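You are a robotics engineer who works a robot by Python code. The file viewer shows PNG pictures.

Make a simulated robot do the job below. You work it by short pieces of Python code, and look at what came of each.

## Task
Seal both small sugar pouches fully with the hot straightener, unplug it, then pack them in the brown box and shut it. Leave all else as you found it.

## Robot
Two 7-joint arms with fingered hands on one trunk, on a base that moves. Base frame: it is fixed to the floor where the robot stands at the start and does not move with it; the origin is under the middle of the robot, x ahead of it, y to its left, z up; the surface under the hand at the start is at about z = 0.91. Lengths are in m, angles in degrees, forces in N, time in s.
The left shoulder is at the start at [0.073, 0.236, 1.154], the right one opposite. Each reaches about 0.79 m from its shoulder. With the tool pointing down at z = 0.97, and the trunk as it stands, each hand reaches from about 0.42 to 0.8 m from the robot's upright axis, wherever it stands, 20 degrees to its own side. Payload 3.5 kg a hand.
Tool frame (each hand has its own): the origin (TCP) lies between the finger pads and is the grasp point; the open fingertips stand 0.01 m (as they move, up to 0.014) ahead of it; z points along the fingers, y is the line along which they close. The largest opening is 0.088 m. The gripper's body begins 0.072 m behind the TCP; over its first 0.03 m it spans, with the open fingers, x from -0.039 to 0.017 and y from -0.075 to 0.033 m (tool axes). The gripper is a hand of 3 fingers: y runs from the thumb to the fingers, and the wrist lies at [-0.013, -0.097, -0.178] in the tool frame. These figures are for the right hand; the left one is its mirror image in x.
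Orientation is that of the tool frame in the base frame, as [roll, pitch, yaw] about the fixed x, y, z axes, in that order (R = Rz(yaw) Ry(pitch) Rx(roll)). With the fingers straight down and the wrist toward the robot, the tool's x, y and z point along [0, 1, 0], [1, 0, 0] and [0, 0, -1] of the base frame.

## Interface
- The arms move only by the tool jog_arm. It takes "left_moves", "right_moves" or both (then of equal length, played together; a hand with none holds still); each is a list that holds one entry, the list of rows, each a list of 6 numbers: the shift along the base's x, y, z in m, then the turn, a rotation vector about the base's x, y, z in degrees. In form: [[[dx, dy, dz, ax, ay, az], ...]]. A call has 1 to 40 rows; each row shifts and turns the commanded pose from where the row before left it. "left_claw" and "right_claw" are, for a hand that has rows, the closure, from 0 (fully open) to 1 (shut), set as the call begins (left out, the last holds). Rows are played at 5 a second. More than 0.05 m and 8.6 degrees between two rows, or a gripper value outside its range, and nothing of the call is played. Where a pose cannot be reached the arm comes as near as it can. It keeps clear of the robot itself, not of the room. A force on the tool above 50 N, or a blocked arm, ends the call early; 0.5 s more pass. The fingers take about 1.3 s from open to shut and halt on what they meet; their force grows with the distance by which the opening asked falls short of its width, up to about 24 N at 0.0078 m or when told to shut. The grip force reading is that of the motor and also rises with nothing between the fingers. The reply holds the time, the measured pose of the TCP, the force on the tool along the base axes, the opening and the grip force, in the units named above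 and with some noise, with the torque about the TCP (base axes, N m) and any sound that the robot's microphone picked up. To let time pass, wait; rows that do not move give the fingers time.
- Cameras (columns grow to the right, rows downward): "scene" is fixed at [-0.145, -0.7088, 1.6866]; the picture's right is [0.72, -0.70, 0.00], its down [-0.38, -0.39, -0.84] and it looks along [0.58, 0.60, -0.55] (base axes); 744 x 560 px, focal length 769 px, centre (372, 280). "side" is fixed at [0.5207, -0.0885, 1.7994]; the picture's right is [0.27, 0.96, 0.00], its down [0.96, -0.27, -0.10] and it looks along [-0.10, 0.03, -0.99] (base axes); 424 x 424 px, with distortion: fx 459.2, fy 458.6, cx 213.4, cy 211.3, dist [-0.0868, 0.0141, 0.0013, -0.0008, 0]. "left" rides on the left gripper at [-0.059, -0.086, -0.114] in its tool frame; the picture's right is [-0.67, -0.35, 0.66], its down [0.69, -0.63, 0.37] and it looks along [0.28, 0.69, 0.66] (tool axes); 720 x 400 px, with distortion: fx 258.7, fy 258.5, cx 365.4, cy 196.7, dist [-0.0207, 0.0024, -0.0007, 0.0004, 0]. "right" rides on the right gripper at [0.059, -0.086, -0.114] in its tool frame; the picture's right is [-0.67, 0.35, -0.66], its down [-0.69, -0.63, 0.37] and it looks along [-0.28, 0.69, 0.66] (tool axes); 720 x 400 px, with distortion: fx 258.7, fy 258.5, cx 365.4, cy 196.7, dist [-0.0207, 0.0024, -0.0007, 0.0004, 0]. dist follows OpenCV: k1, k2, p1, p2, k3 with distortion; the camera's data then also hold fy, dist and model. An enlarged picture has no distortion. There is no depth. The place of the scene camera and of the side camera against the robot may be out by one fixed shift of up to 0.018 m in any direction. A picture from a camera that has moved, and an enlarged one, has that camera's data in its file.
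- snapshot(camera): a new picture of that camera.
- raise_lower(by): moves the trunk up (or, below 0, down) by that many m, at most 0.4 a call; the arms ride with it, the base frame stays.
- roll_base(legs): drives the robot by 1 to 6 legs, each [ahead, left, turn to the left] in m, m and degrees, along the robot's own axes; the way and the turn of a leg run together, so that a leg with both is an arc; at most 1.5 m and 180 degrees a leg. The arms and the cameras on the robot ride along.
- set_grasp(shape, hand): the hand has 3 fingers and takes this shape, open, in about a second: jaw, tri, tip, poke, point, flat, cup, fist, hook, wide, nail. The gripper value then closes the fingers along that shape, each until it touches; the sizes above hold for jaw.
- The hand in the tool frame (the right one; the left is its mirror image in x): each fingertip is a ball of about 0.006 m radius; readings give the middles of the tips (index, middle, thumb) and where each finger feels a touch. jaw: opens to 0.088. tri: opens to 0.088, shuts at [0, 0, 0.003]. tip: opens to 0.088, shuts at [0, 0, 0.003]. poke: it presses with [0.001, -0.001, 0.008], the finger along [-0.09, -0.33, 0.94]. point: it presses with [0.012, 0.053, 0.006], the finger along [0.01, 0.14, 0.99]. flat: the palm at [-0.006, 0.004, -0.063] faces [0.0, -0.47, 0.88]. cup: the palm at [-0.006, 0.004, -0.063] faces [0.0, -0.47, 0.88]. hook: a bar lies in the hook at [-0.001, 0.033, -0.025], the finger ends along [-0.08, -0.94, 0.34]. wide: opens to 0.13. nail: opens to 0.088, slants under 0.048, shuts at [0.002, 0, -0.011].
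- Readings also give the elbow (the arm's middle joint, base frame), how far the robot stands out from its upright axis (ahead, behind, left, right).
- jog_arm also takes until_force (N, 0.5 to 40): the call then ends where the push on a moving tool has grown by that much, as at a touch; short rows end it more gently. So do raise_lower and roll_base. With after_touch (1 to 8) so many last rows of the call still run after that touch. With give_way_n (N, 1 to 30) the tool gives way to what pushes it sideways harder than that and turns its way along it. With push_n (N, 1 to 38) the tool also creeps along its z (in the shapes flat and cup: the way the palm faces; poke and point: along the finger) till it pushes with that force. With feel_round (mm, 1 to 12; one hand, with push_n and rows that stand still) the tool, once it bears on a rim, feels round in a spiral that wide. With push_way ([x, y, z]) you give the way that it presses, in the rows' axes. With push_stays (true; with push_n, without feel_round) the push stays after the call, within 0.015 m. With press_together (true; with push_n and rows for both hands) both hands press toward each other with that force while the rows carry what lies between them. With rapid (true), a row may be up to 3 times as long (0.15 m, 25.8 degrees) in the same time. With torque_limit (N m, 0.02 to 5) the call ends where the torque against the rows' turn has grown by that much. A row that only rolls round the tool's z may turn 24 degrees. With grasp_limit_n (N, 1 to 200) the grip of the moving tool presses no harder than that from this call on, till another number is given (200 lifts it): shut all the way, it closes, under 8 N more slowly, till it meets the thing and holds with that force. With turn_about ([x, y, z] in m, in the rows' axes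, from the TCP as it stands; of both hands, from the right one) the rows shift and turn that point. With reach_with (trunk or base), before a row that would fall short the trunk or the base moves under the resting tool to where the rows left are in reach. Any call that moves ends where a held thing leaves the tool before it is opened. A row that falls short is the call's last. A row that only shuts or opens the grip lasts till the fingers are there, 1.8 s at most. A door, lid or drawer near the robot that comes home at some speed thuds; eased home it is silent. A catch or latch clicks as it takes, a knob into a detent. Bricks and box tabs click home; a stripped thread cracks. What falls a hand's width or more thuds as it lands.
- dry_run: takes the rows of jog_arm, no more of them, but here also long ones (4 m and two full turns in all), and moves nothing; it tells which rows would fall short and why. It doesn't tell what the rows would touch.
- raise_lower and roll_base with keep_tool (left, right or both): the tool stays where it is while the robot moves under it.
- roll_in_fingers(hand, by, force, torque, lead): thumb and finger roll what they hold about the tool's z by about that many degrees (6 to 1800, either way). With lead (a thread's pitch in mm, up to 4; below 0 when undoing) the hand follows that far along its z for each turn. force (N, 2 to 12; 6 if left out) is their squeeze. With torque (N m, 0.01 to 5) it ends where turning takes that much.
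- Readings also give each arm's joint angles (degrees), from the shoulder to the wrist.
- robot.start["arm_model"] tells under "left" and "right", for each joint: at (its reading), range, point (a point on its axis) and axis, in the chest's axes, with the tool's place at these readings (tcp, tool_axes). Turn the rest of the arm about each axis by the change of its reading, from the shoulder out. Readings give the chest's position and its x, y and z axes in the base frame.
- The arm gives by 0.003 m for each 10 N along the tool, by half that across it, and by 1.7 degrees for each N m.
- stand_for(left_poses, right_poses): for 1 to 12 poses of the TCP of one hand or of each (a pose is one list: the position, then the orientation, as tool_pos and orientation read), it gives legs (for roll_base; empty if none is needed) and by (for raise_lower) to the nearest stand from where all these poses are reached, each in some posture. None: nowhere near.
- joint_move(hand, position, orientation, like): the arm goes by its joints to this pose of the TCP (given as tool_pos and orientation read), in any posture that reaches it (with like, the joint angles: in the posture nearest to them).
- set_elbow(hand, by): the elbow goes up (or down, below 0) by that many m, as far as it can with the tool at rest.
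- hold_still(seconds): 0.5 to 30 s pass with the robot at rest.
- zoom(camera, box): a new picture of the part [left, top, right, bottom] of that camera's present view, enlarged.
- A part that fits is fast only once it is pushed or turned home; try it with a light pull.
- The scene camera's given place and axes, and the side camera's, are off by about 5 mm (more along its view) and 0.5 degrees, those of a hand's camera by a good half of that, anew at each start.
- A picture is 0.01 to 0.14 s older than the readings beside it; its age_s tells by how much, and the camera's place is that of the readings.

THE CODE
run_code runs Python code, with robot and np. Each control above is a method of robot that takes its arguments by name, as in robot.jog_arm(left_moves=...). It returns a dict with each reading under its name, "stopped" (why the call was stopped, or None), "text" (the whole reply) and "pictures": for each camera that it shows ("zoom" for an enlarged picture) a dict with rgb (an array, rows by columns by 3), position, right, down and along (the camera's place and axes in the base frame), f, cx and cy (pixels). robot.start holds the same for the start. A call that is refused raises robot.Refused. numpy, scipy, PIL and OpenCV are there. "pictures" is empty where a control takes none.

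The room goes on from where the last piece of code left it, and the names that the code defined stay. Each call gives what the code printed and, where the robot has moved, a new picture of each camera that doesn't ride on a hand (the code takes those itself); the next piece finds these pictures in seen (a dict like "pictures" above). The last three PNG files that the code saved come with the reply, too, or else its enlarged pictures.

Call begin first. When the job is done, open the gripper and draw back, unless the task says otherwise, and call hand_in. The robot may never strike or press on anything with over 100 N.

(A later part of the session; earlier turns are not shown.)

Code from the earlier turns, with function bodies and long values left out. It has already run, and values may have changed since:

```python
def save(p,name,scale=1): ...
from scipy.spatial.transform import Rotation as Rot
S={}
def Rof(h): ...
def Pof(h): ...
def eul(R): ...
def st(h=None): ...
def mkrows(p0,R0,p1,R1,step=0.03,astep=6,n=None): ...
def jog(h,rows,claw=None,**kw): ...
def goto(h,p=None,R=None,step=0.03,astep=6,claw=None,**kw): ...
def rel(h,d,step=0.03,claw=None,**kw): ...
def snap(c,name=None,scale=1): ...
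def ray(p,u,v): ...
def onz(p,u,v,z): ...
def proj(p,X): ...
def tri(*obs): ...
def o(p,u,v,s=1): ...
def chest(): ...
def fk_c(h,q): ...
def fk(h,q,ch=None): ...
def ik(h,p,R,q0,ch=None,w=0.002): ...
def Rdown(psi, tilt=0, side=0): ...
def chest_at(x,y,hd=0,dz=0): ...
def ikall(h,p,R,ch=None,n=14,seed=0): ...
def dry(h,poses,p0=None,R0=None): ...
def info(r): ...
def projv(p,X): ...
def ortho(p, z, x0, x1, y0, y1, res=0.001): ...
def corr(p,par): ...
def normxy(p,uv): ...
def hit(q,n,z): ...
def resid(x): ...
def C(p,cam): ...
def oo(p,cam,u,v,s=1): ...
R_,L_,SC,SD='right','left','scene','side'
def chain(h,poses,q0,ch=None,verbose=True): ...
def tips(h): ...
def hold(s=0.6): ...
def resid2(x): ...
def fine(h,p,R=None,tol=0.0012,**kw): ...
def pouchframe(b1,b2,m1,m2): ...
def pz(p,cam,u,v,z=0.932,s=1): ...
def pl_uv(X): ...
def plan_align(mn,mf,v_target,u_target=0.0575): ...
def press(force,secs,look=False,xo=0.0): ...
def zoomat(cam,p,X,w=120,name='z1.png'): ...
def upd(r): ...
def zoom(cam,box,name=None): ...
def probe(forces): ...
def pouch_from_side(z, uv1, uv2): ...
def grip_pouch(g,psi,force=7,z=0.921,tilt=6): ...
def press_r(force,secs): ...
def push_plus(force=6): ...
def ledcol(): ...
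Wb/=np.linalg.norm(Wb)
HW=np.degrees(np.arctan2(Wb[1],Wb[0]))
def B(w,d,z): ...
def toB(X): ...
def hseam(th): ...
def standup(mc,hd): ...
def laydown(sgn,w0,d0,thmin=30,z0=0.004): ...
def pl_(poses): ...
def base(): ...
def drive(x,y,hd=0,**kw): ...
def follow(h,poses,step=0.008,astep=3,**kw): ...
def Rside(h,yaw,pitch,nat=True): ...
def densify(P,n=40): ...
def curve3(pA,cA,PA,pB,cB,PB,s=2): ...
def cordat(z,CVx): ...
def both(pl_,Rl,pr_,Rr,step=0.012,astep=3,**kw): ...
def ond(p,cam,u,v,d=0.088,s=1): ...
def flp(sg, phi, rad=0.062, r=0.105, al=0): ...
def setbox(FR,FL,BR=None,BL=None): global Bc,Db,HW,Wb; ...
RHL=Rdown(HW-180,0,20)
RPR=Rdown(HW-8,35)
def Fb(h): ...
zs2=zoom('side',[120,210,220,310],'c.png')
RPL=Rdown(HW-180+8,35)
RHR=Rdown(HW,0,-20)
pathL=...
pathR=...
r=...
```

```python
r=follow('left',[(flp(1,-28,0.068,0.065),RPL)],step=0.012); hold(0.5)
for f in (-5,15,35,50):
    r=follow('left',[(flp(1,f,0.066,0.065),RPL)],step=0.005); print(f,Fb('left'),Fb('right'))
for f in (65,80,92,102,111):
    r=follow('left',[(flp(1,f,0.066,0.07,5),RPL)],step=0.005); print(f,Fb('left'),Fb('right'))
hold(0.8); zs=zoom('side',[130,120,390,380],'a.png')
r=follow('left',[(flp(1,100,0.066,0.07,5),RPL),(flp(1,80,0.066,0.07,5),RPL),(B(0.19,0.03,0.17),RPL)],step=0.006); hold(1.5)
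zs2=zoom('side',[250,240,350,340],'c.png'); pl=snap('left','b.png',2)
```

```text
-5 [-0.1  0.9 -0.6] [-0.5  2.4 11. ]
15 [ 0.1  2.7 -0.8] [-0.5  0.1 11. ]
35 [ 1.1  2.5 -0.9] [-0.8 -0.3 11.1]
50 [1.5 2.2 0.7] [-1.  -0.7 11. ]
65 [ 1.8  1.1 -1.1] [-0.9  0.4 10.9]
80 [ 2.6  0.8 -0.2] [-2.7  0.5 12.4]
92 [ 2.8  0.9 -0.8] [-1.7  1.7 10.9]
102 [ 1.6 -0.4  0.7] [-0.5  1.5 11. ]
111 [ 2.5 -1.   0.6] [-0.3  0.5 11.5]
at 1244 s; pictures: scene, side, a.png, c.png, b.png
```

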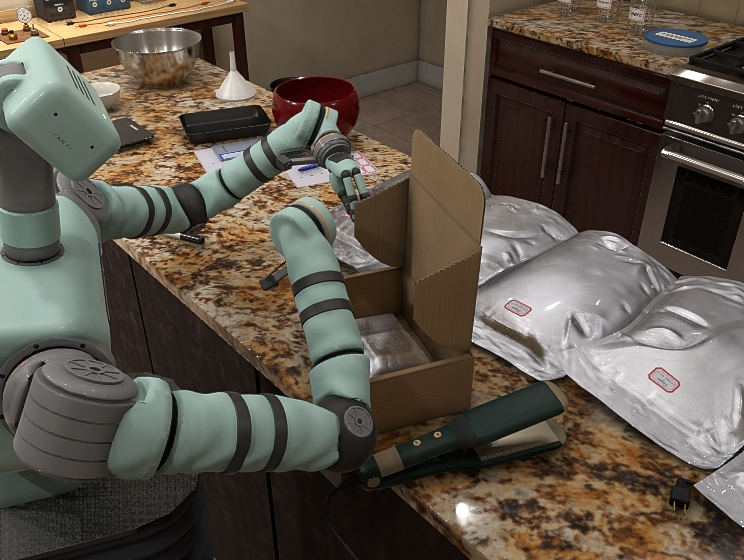

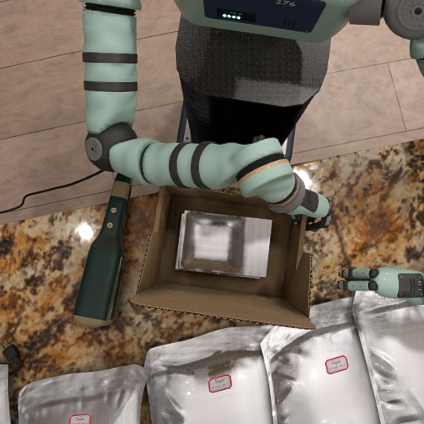

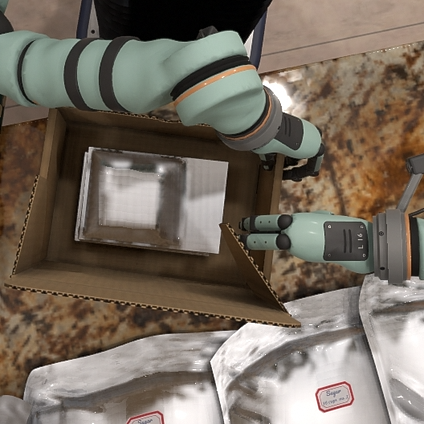

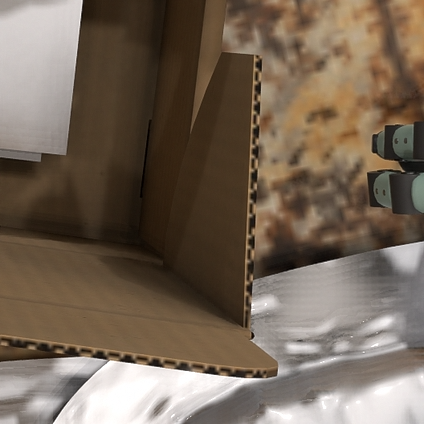

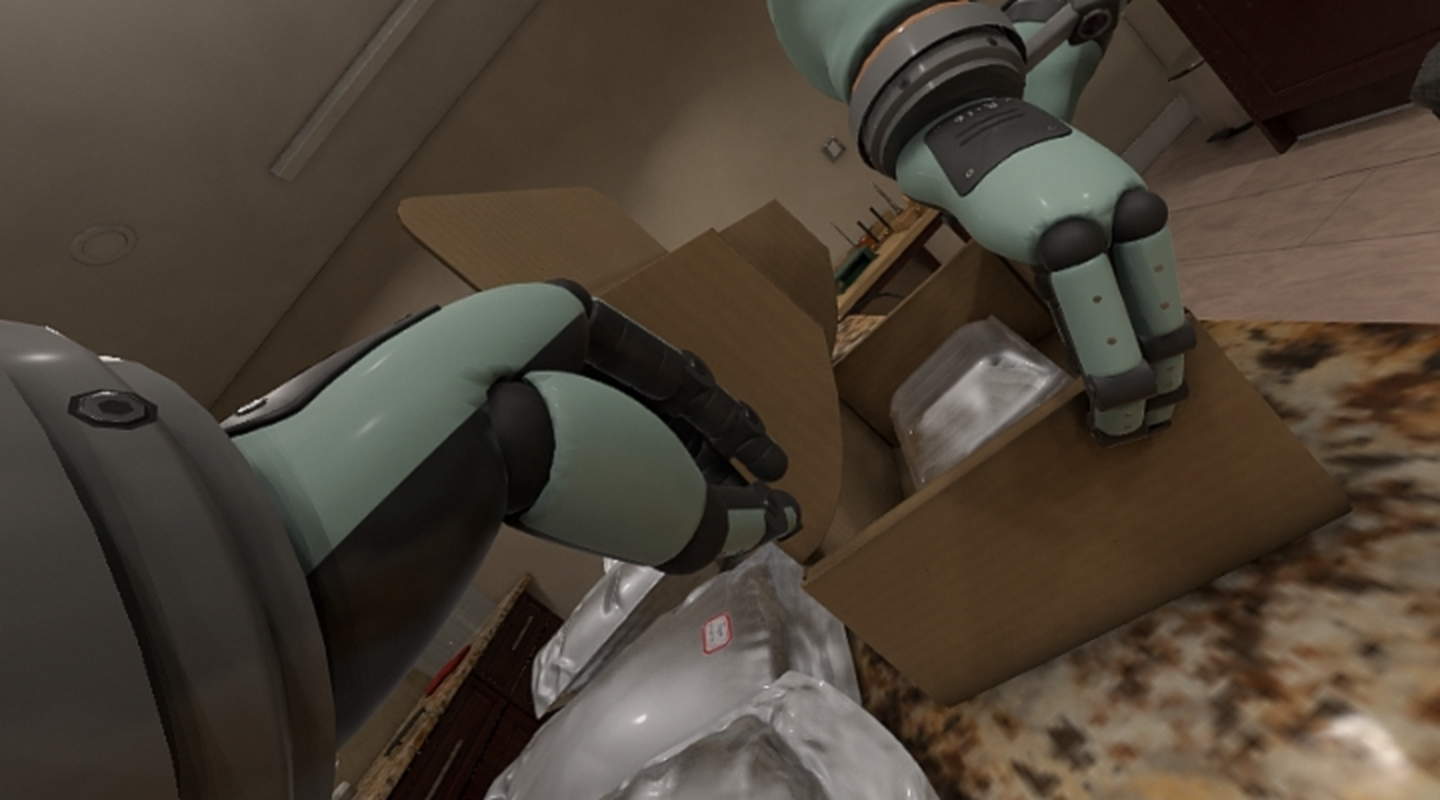

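```python
print('tip',np.round(toB(pz(zs2,SD,258,55,1.141)),4),'crease top',np.round(toB(pz(zs2,SD,248,328,1.175)),4))
X,e=tri(oo(zs2,SD,258,55),oo(pl,L_,713,229,2)); print(np.round(toB(X),4),e)
print('wall in/out',np.round(toB(pz(zs2,SD,205,5,1.01)),4),np.round(toB(pz(zs2,SD,227,5,1.01)),4))
```

```text
tip [0.1166 0.0014 0.231 ] crease top [0.1166 0.0898 0.265 ]
[0.116  0.0015 0.2336] [0.0, 0.0]
wall in/out [ 0.1203 -0.0213  0.1   ] [ 0.1293 -0.0226  0.1   ]
at 1244 s; pictures: none, as the robot has not moved
```

```python
r=rel('right',[0,0,0.004],step=0.002); r=jog('right',[[0]*6]*3,claw=0.6)
r=goto('right',B(0.1245,-0.08,0.16),RHR,step=0.015)
r=follow('right',[(B(-0.10,-0.10,0.23),RHR)],step=0.03); 
RT=Rdown(HW-3,25)
r=goto('right',B(-0.22,-0.02,0.33),RT,claw=0.97); st('right')
LL=0.168
def tk(al,be,a=0.07,off=0.0135,w=0.015):
    A=np.radians(al); G=np.radians(al+be)
    d=0.087-LL*np.sin(A)-a*np.sin(G)+off*np.cos(G); z=0.10+LL*np.cos(A)+a*np.cos(G)+off*np.sin(G)
    return B(w,d,z)
pathR=[(B(-0.20,0.125,0.35),RT),(B(0.015,0.125,0.345),RT)]
dry('right',pathR+[(tk(8,b),RT) for b in (0,30,60,90,110)])
RBS=Rside('left',HW-90,-8,False); print(np.round(RBS,2))
pathL=[(B(0.22,-0.05,0.22),Rdown(HW-180+8,15)),(B(0.15,-0.05,0.22),Rdown(HW-180+5,10,60)),(B(0.0,-0.03,0.215),RBS),(B(0.0,0.058,0.218),RBS)]
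dry('left',pathL)
```

```text
right pos [0.3892, -0.2502, 1.2408] ori [155.2, 0.2, 153.0] F [0.1, -0.5, -0.2] T [-0.01, 0.0, -0.03] gap 0.002 gf 0.1 j [70.9, 58.9, -4.6, 86.9, 161.6, -117.7, 8.2] elb [0.1425, -0.3858, 1.1385]
t 1253.0 stopped None
10 right hand would fall short: row 2 (row 2: the arm is stretched; short by 0.007 m and 0.0 degrees; another posture of the arm reaches the last pose; with reach_with the robot looks for a place from which the rows are in reach)
right fingertips at the last pose, as now bent (base frame): [[0.5, -0.032, 1.156], [0.512, -0.038, 1.156], [0.499, -0.047, 1.149]]
[[-0.13 -0.4   0.91]
 [ 0.06 -0.92 -0.4 ]
 [ 0.99  0.    0.14]]
10 left hand would fall short: row 6, 7, 8, 9, 10 (row 6: joint 4 at its end (1 is at the shoulder); short by 0.009 m and 8.0 degrees; another posture of the arm reaches the last pose; with reach_with the robot looks for a place from which the rows are in reach)
left fingertips at the last pose, as now bent (base frame): [[0.55, -0.088, 1.124], [0.548, -0.087, 1.139], [0.556, -0.074, 1.129]]
at 1253 s; pictures: scene, side
```

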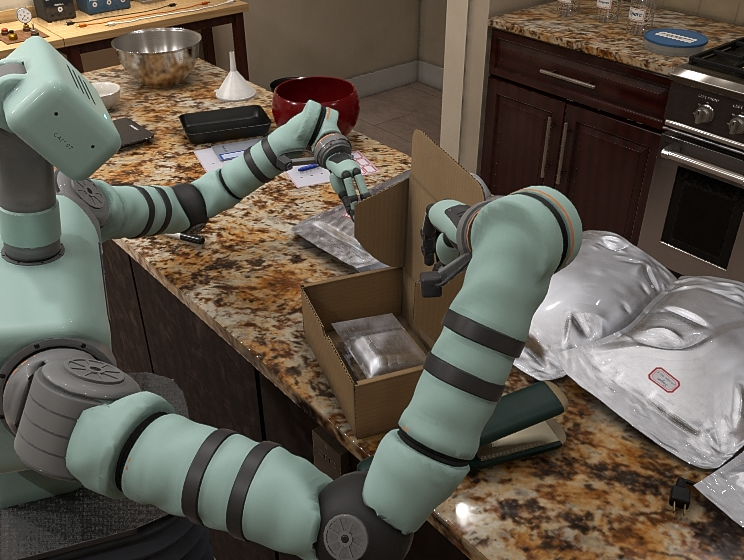

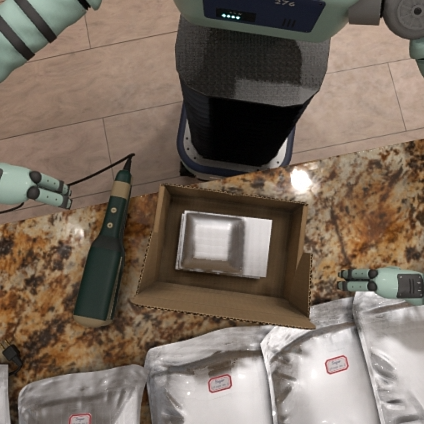

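```python
r=goto('left',B(0.23,-0.03,0.17),RPL)
r=upd(robot.raise_lower(by=0.12)); st(); print(S['chest position'],S['chest axes'])
pathR=[(B(-0.17,0.02,0.41),RT),(B(-0.08,0.125,0.41),RT),(B(0.015,0.125,0.345),RT)]
dry('right',pathR+[(tk(8,b),RT) for b in (0,30,60,90,110)])
pathL=[(B(0.20,-0.06,0.29),Rdown(HW-180+8,15)),(B(0.05,-0.04,0.25),Rdown(HW-180+3,5,50)),(B(0.0,0.0,0.22),RBS),(B(0.0,0.058,0.218),RBS),(B(0.0,-0.03,0.19),RBS)]
dry('left',pathL)
```

```text
left pos [0.5607, 0.1638, 1.1994] ori [145.2, 0.2, -15.7] F [0.2, 0.1, -0.3] T [-0.01, 0.01, -0.03] gap 0.0015 gf 0.0 j [34.9, 57.7, -4.7, 95.5, 151.1, -90.9, -25.1] elb [0.4195, 0.4949, 1.1626]
right pos [0.3921, -0.2496, 1.3601] ori [155.2, 0.0, 153.3] F [-1.0, 0.3, 0.5] T [0.02, 0.01, 0.01] gap 0.0023 gf 0.1 j [71.9, 60.8, -19.2, 77.8, 163.7, -111.7, -4.5] elb [0.1118, -0.3716, 1.2954]
t 1256.1 stopped None
[0.0405, 0.1451, 1.2719] [[0.9105, -0.4121, -0.0349], [0.4124, 0.911, -0.0001], [0.0319, -0.0143, 0.9994]]
10 every row is in reach
right fingertips at the last pose, as now bent (base frame): [[0.497, -0.032, 1.156], [0.51, -0.038, 1.156], [0.495, -0.047, 1.15]]
12 every row is in reach
left fingertips at the last pose, as now bent (base frame): [[0.471, -0.051, 1.097], [0.469, -0.05, 1.112], [0.477, -0.037, 1.102]]
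at 1256 s; pictures: scene, side
```

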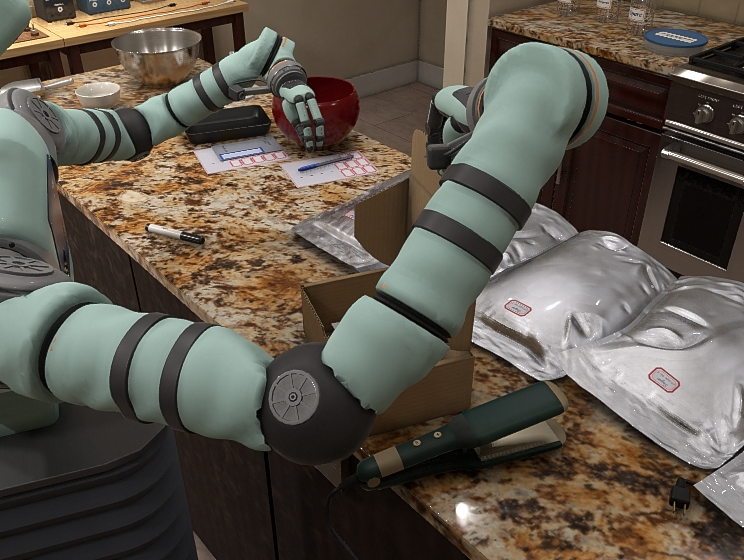

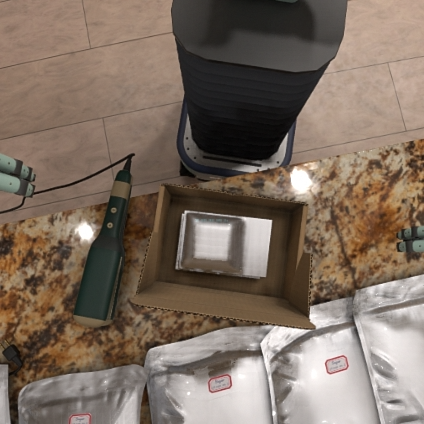

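```python
RBS=Rside('left',HW-90,-3,False)
pathL=[(B(0.20,-0.06,0.29),Rdown(HW-180+8,15)),(B(0.05,-0.04,0.26),Rdown(HW-180+3,5,50)),(B(0.0,0.0,0.225),RBS),(B(0.0,0.060,0.222),RBS)]
r=follow('left',pathL[:3],step=0.02,astep=6); r=follow('left',pathL[3:],step=0.01); st('left')
r=follow('right',pathR,step=0.02); hold(0.5); st('right')
pl=snap('left','b.png',2); pr=snap('right','a.png',2)
```

```text
left pos [0.5507, -0.0822, 1.1302] ori [2.1, -87.3, 154.1] F [0.5, -0.6, 0.2] T [0.0, 0.01, 0.02] gap 0.0015 gf 0.2 j [37.7, 28.8, -46.3, 110.4, -7.2, -37.4, -22.0] elb [0.4024, 0.3575, 1.066]
t 1263.0 stopped None
right pos [0.6202, -0.0937, 1.2565] ori [155.2, 0.0, 153.3] F [-0.4, 0.0, 0.5] T [0.03, 0.0, 0.01] gap 0.0023 gf 0.1 j [91.6, 17.6, -28.6, 26.2, 133.9, -96.3, -34.7] elb [0.2777, -0.1959, 1.3096]
t 1268.0 stopped None
at 1268 s; pictures: scene, side, b.png, a.png
```

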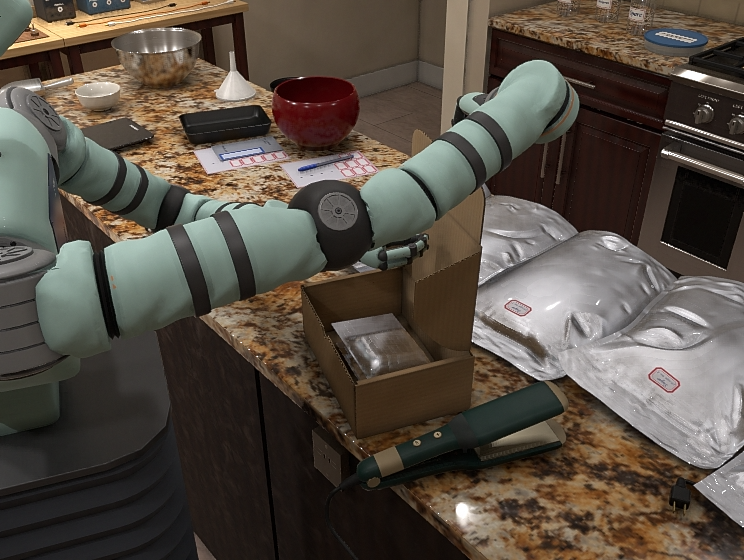

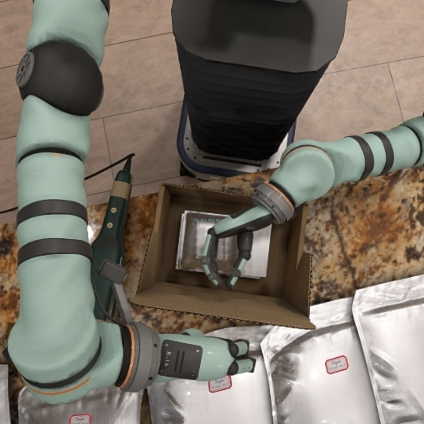

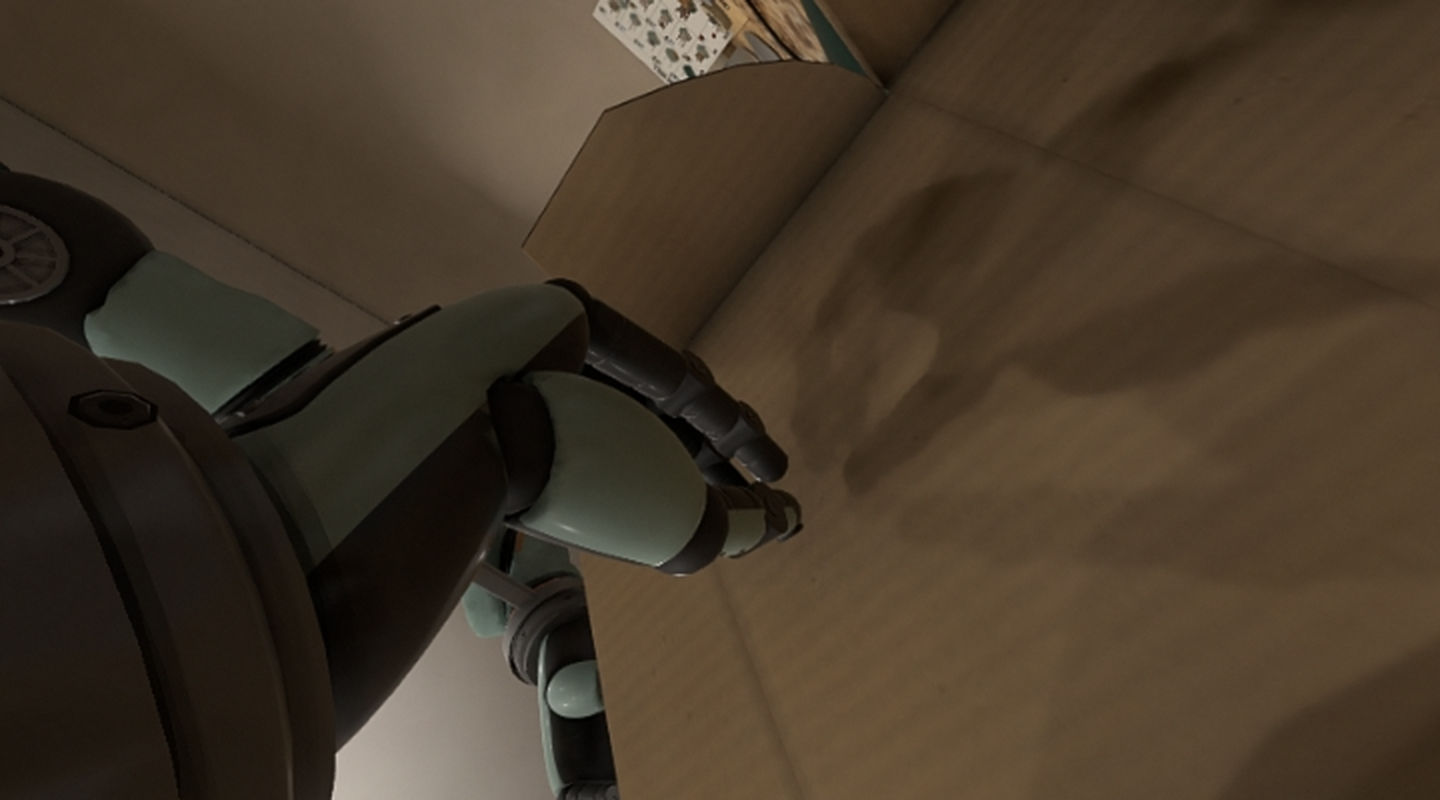

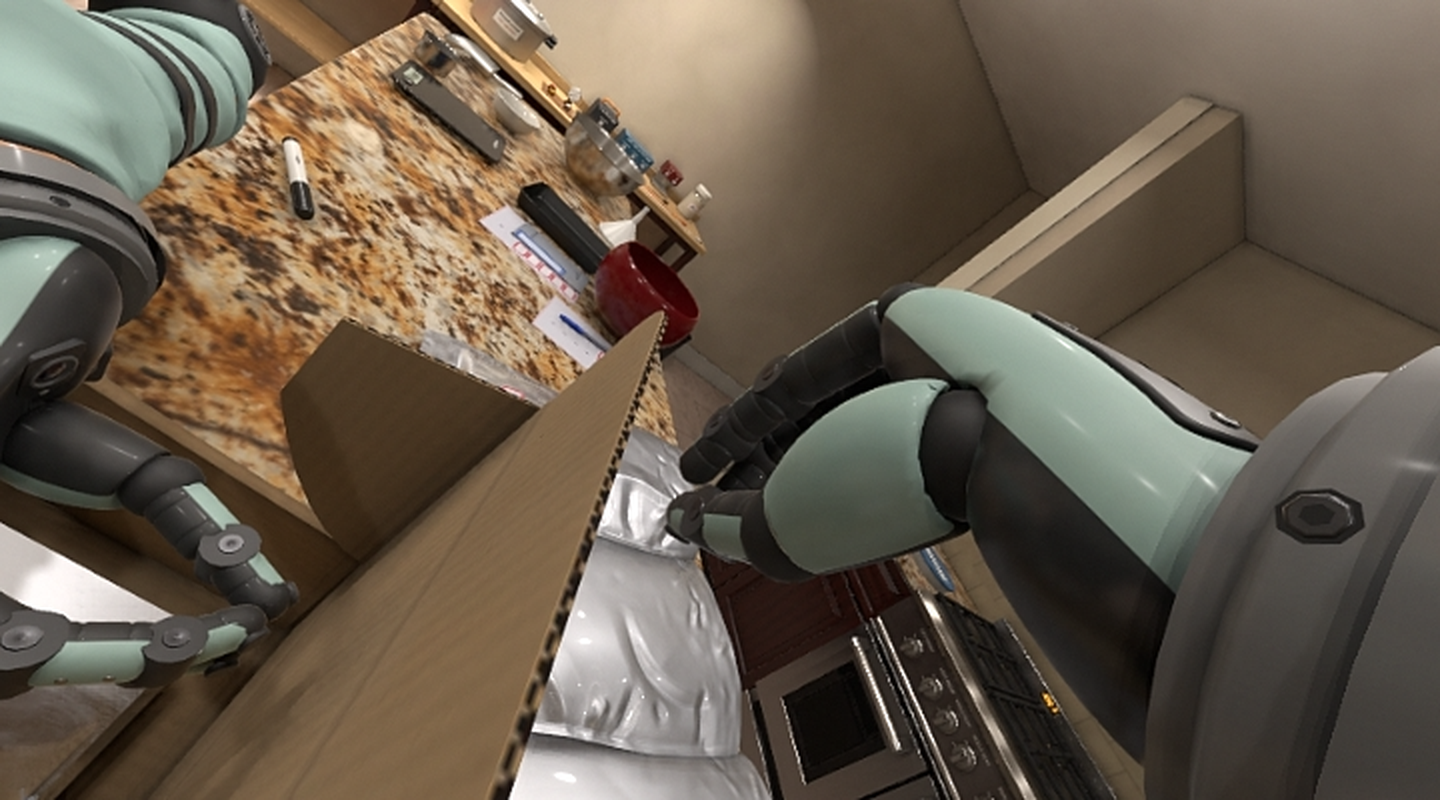

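```python
r=follow('right',[(tk(0,0),RT)],step=0.008)
for b in (0,12,25,40,55):
    r=follow('right',[(tk(8,b),RT)],step=0.005); hold(0.5); print(b,Fb('right'),Fb('left'))
pl=snap('left','b.png',2); pr=snap('right','a.png',2)
```

```text
0 [ 0.1  0.8 -0.8] [ 0.3  0.4 -0.7]
12 [-0.1  2.7  0.5] [ 0.2 -3.   0.5]
25 [-0.6  4.9  1.2] [ 0.6 -6.3 -2.4]
40 [-0.2  5.5  2.9] [ 0.8 -6.7 -4.1]
55 [-0.1  1.9  3.6] [ 0.6 -3.8 -1.6]
at 1279 s; pictures: scene, side, b.png, a.png
```

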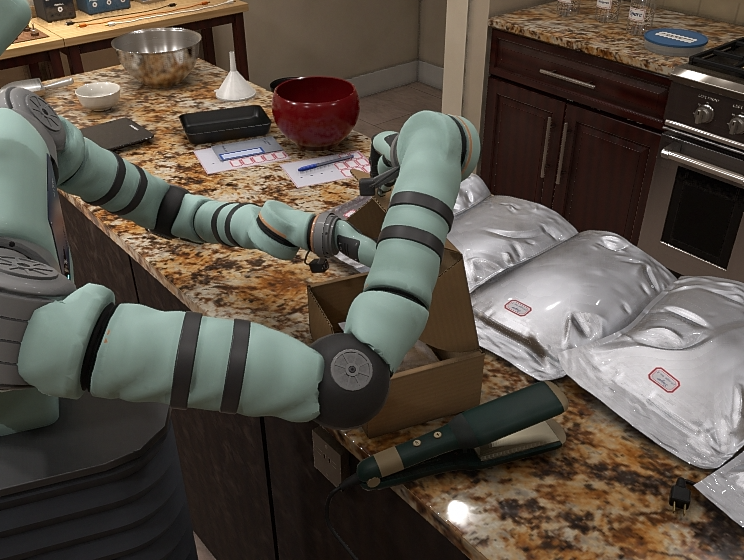

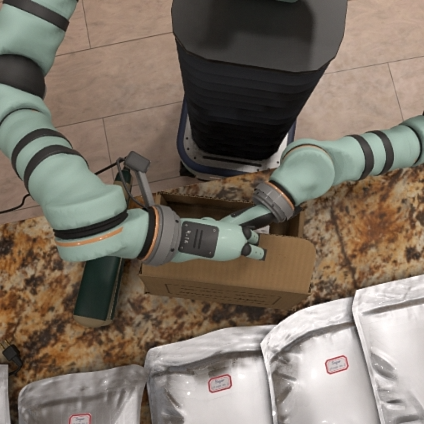

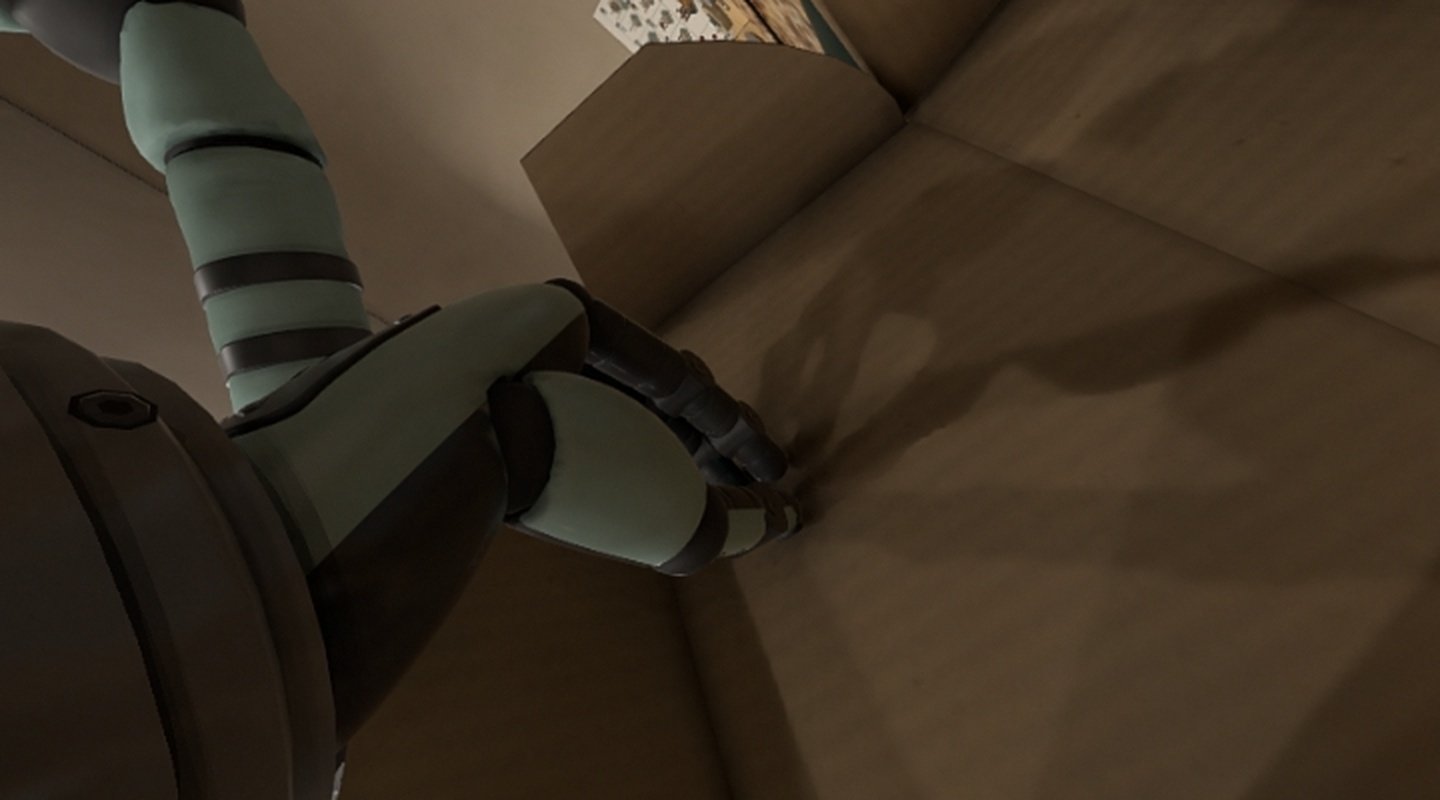

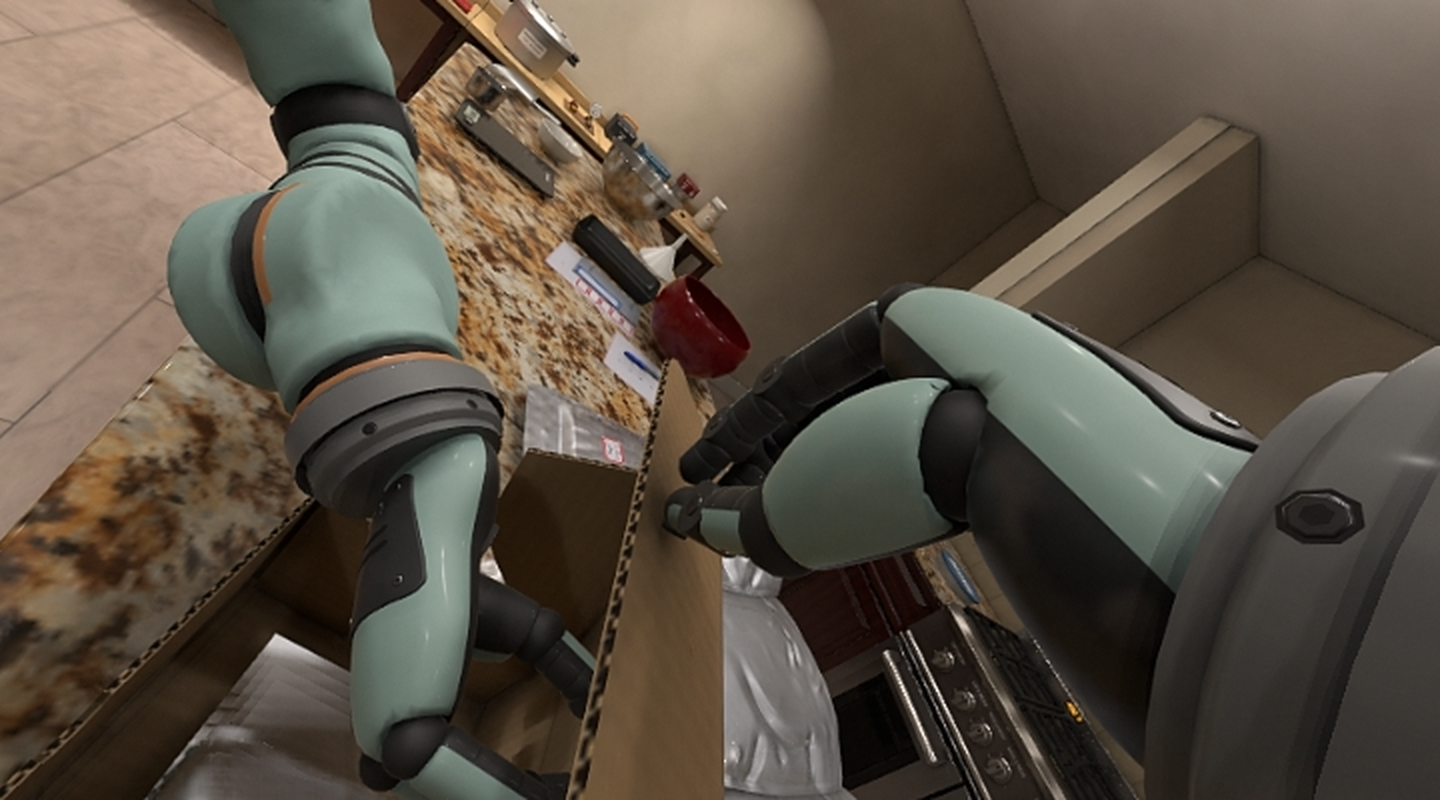

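```python
print('hinge R corner',np.round(toB(pz(pl,L_,907,122,1.01,2)),4))
zs=zoom('side',[130,160,330,360],'a.png'); zc=zoom('scene',[290,260,530,440],'b.png')
```

```text
hinge R corner [-0.1192  0.1053  0.1   ]
at 1279 s; pictures: a.png, b.png
```

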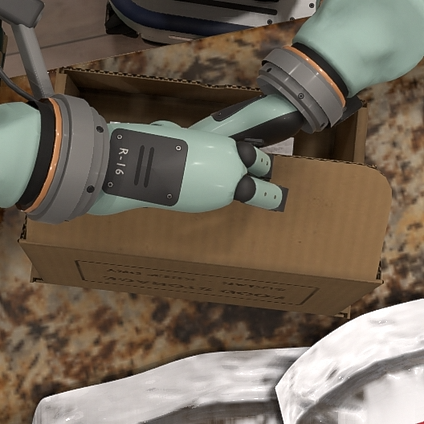

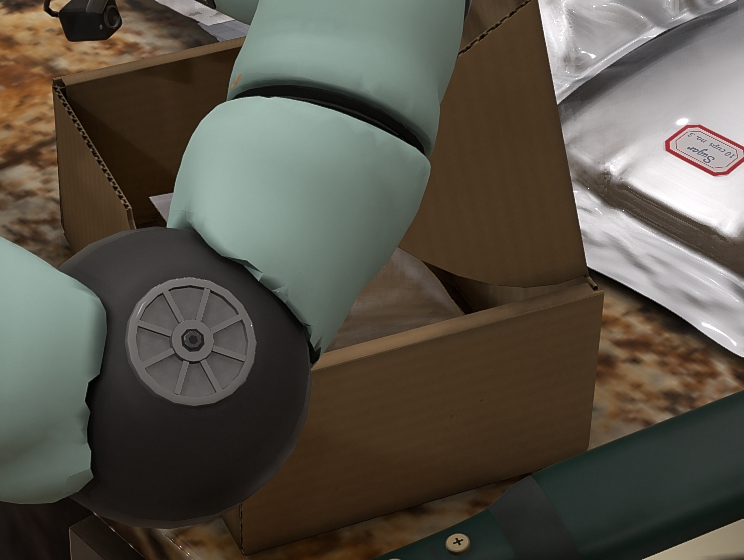

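```python
FR=pz(zs,SD,53,68,1.01); FL=pz(zc,SC,52,80,1.01); BR=pz(zc,SC,603,291,1.01)
print([np.round(toB(c),4) for c in (FR,FL,BR)])
cr=[toB(pz(zs,SD,u,v,1.172)) for u,v in [(20,243),(383,283)]]; print('crease',np.round(cr,4))
```

```text
[array([-0.1384, -0.0702,  0.1   ]), array([ 0.1237, -0.0788,  0.1   ]), array([-0.1293,  0.1053,  0.1   ])]
crease [[-0.1182  0.0658  0.262 ]
 [ 0.117   0.0582  0.262 ]]
at 1279 s; pictures: none, as the robot has not moved
```

```python
setbox(FR,FL); print(toB(Pof('left')),toB(Pof('right')))
for b in (60,72,85):
    r=follow('right',[(tk(12.5,b,w=0.018),RT)],step=0.005); hold(0.5); print(b,Fb('right'),Fb('left'))
pr=snap('right','a.png',2); zs=zoom('side',[130,160,330,360],'b.png')
```

```text
width 0.2622 HW 68.2 Bc [ 0.5067 -0.0659  0.91  ] shift [ 0.0142 -0.0091  0.    ]
[0.003  0.0456 0.2203] [ 0.0213 -0.0051  0.3102]
60 [0.7 1.2 3.5] [-1.8 -2.4 -0.3]
72 [0.6 1.4 4.1] [-0.8 -1.2 -0.6]
85 [0.1 0.9 1.2] [-0.9 -0.7 -0.6]
at 1284 s; pictures: scene, side, a.png, b.png
```

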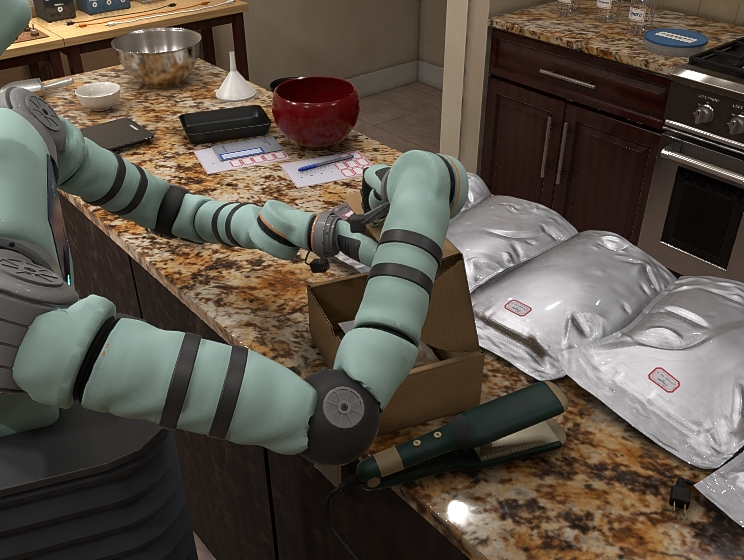

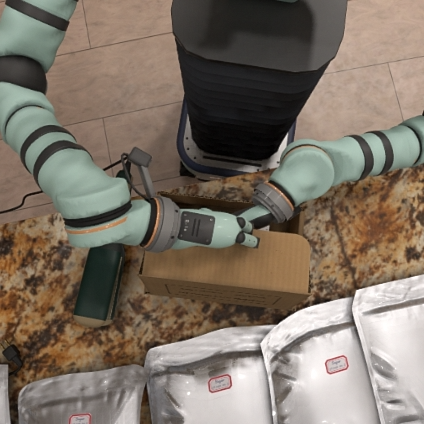

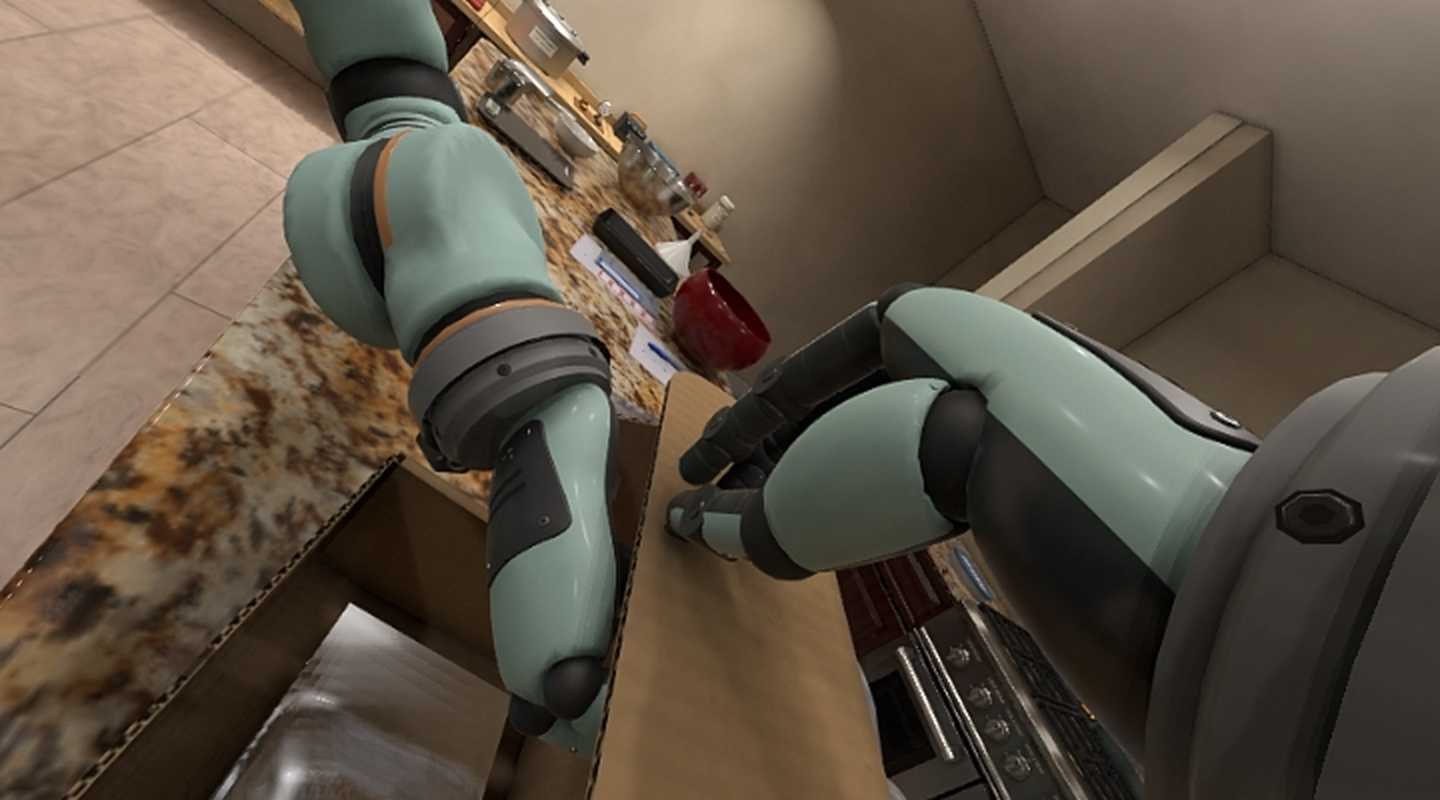

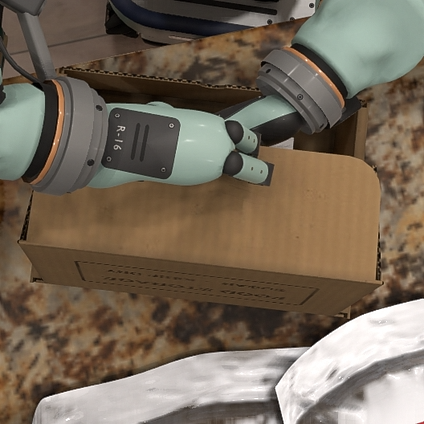

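```python
pathL=[(B(0.003,-0.02,0.212),RBS),(B(0.01,-0.065,0.215),Rside('left',HW-90-10,10,False)),(B(0.10,-0.09,0.23),Rdown(HW-180+3,5,45)),(B(0.22,-0.08,0.24),Rdown(HW-180+8,15))]
r=dry('left',pathL)
r=follow('left',pathL[:1],step=0.01); print(Fb('right'),Fb('left'))
r=follow('left',pathL[1:],step=0.015,astep=5); st('left'); print(Fb('right'))
pr=snap('right','a.png',2); pl=snap('left','b.png',2)
```

```text
10 every row is in reach
left fingertips at the last pose, as now bent (base frame): [[0.508, 0.16, 1.15], [0.521, 0.157, 1.15], [0.516, 0.173, 1.146]]
[-0.6 -0.3  3.3] [0.9 0.3 0.6]
left pos [0.5148, 0.1674, 1.1491] ori [165.0, 0.4, -14.0] F [0.3, 0.5, 0.1] T [0.01, 0.02, 0.01] gap 0.0019 gf 0.0 j [36.7, 72.2, -21.0, 111.3, 139.6, -78.2, -20.8] elb [0.4106, 0.5334, 1.2203]
t 1292.4 stopped None
[-0.8 -0.3  1.8]
at 1292 s; pictures: scene, side, a.png, b.png
```

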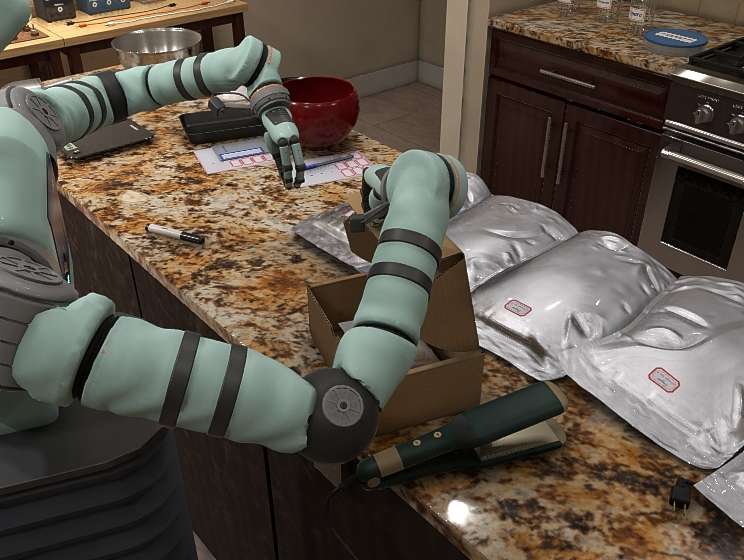

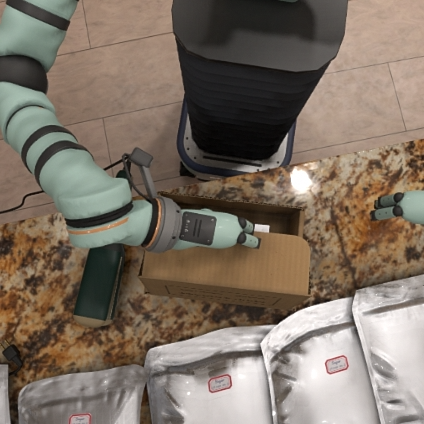

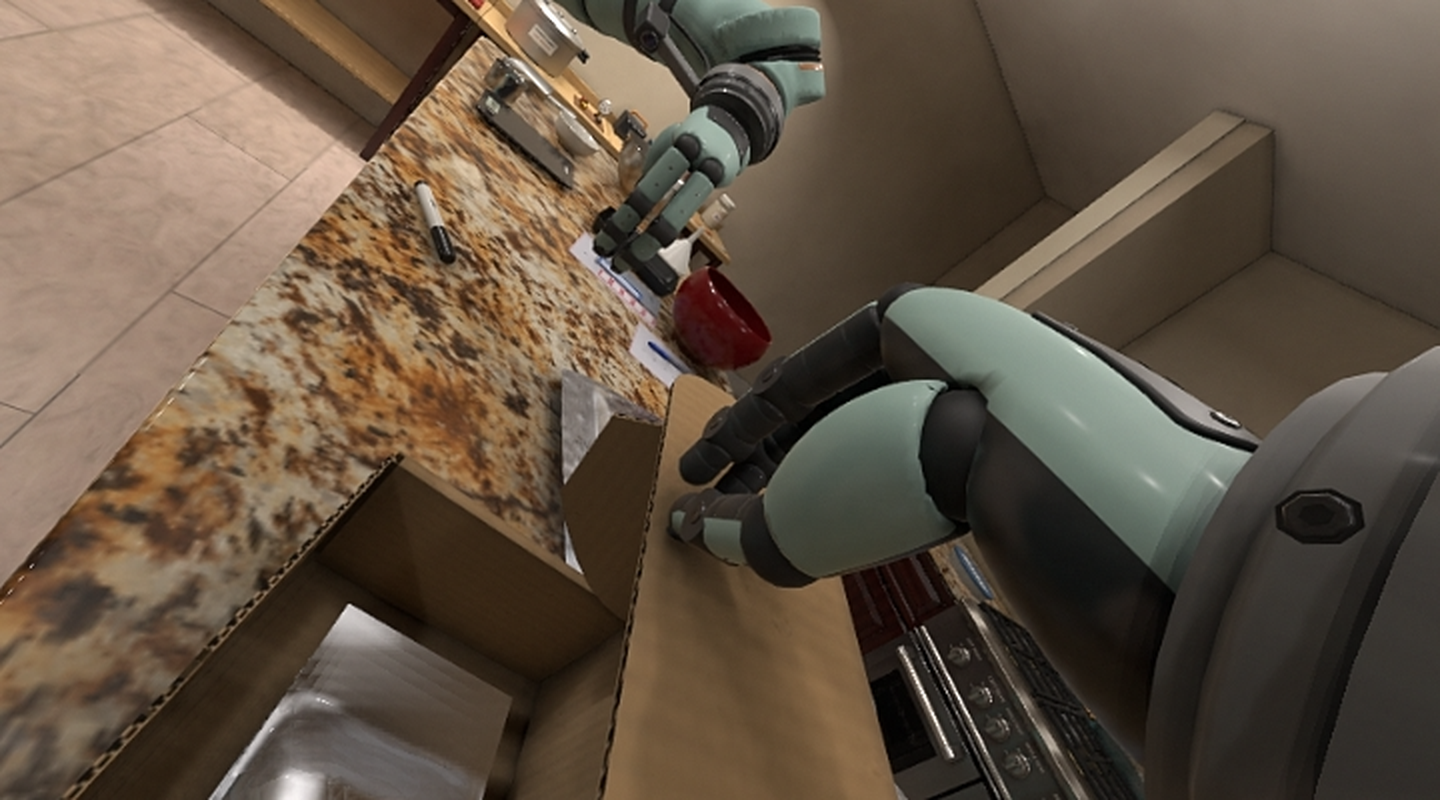

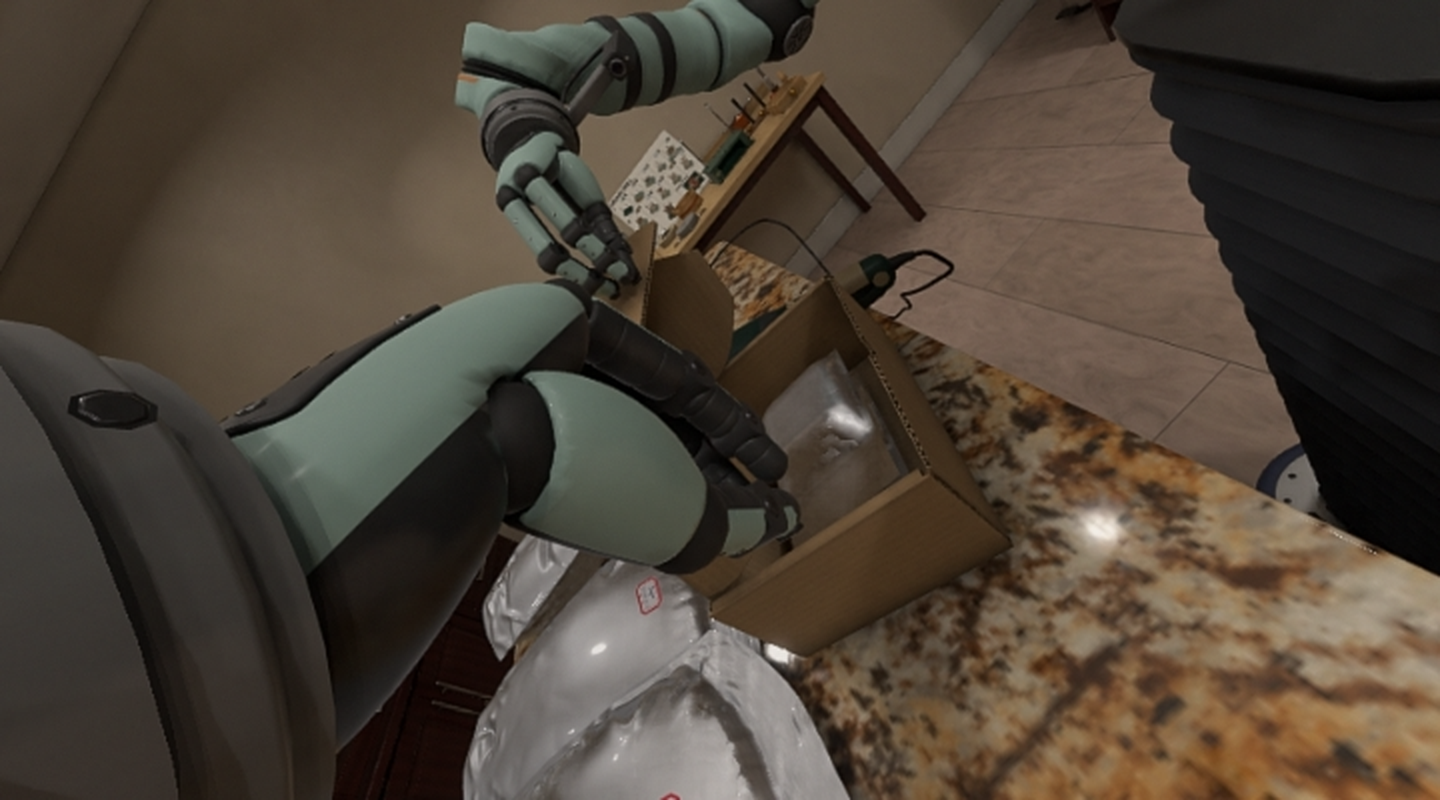

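```python
def RB(G): return Rot.from_rotvec(-Wb*np.radians(max(0,G-105)*0.7)).as_matrix()@RT
def lidA(al,r=0.135,w=0.05,off=0.0145):
    A=np.radians(al); return B(w,0.087-r*np.sin(A)+off*np.cos(A),0.10+r*np.cos(A)+off*np.sin(A))
for b,a in ((96,0.068),(107,0.066)):
    r=follow('right',[(tk(12.5,b,a,w=0.018),RB(12.5+b))],step=0.004); hold(0.6); print(b,Fb('right'))
RA=Rdown(HW-180+8,32)
pathL=[(B(0.23,0.02,0.26),RA),(B(0.20,0.10,0.25),RA),(lidA(12.5,off=0.035),RA)]
dry('left',pathL+[(lidA(a),RA) for a in (12,30,50,70,90)])
dry('right',[(tk(a,108,0.062,w=0.018),RB(a+108)) for a in (20,35,50,66)])
zs=zoom('side',[130,160,330,360],'b.png'); pr=snap('right','a.png',2)
```

```text
96 [-1.1 -0.2  2.3]
107 [-0.2 -1.1  1.9]
10 every row is in reach
left fingertips at the last pose, as now bent (base frame): [[0.474, -0.007, 1.025], [0.488, -0.012, 1.025], [0.482, 0.004, 1.017]]
4 every row is in reach
right fingertips at the last pose, as now bent (base frame): [[0.434, -0.009, 1.013], [0.441, -0.013, 1.024], [0.434, -0.024, 1.014]]
at 1296 s; pictures: scene, side, b.png, a.png
```

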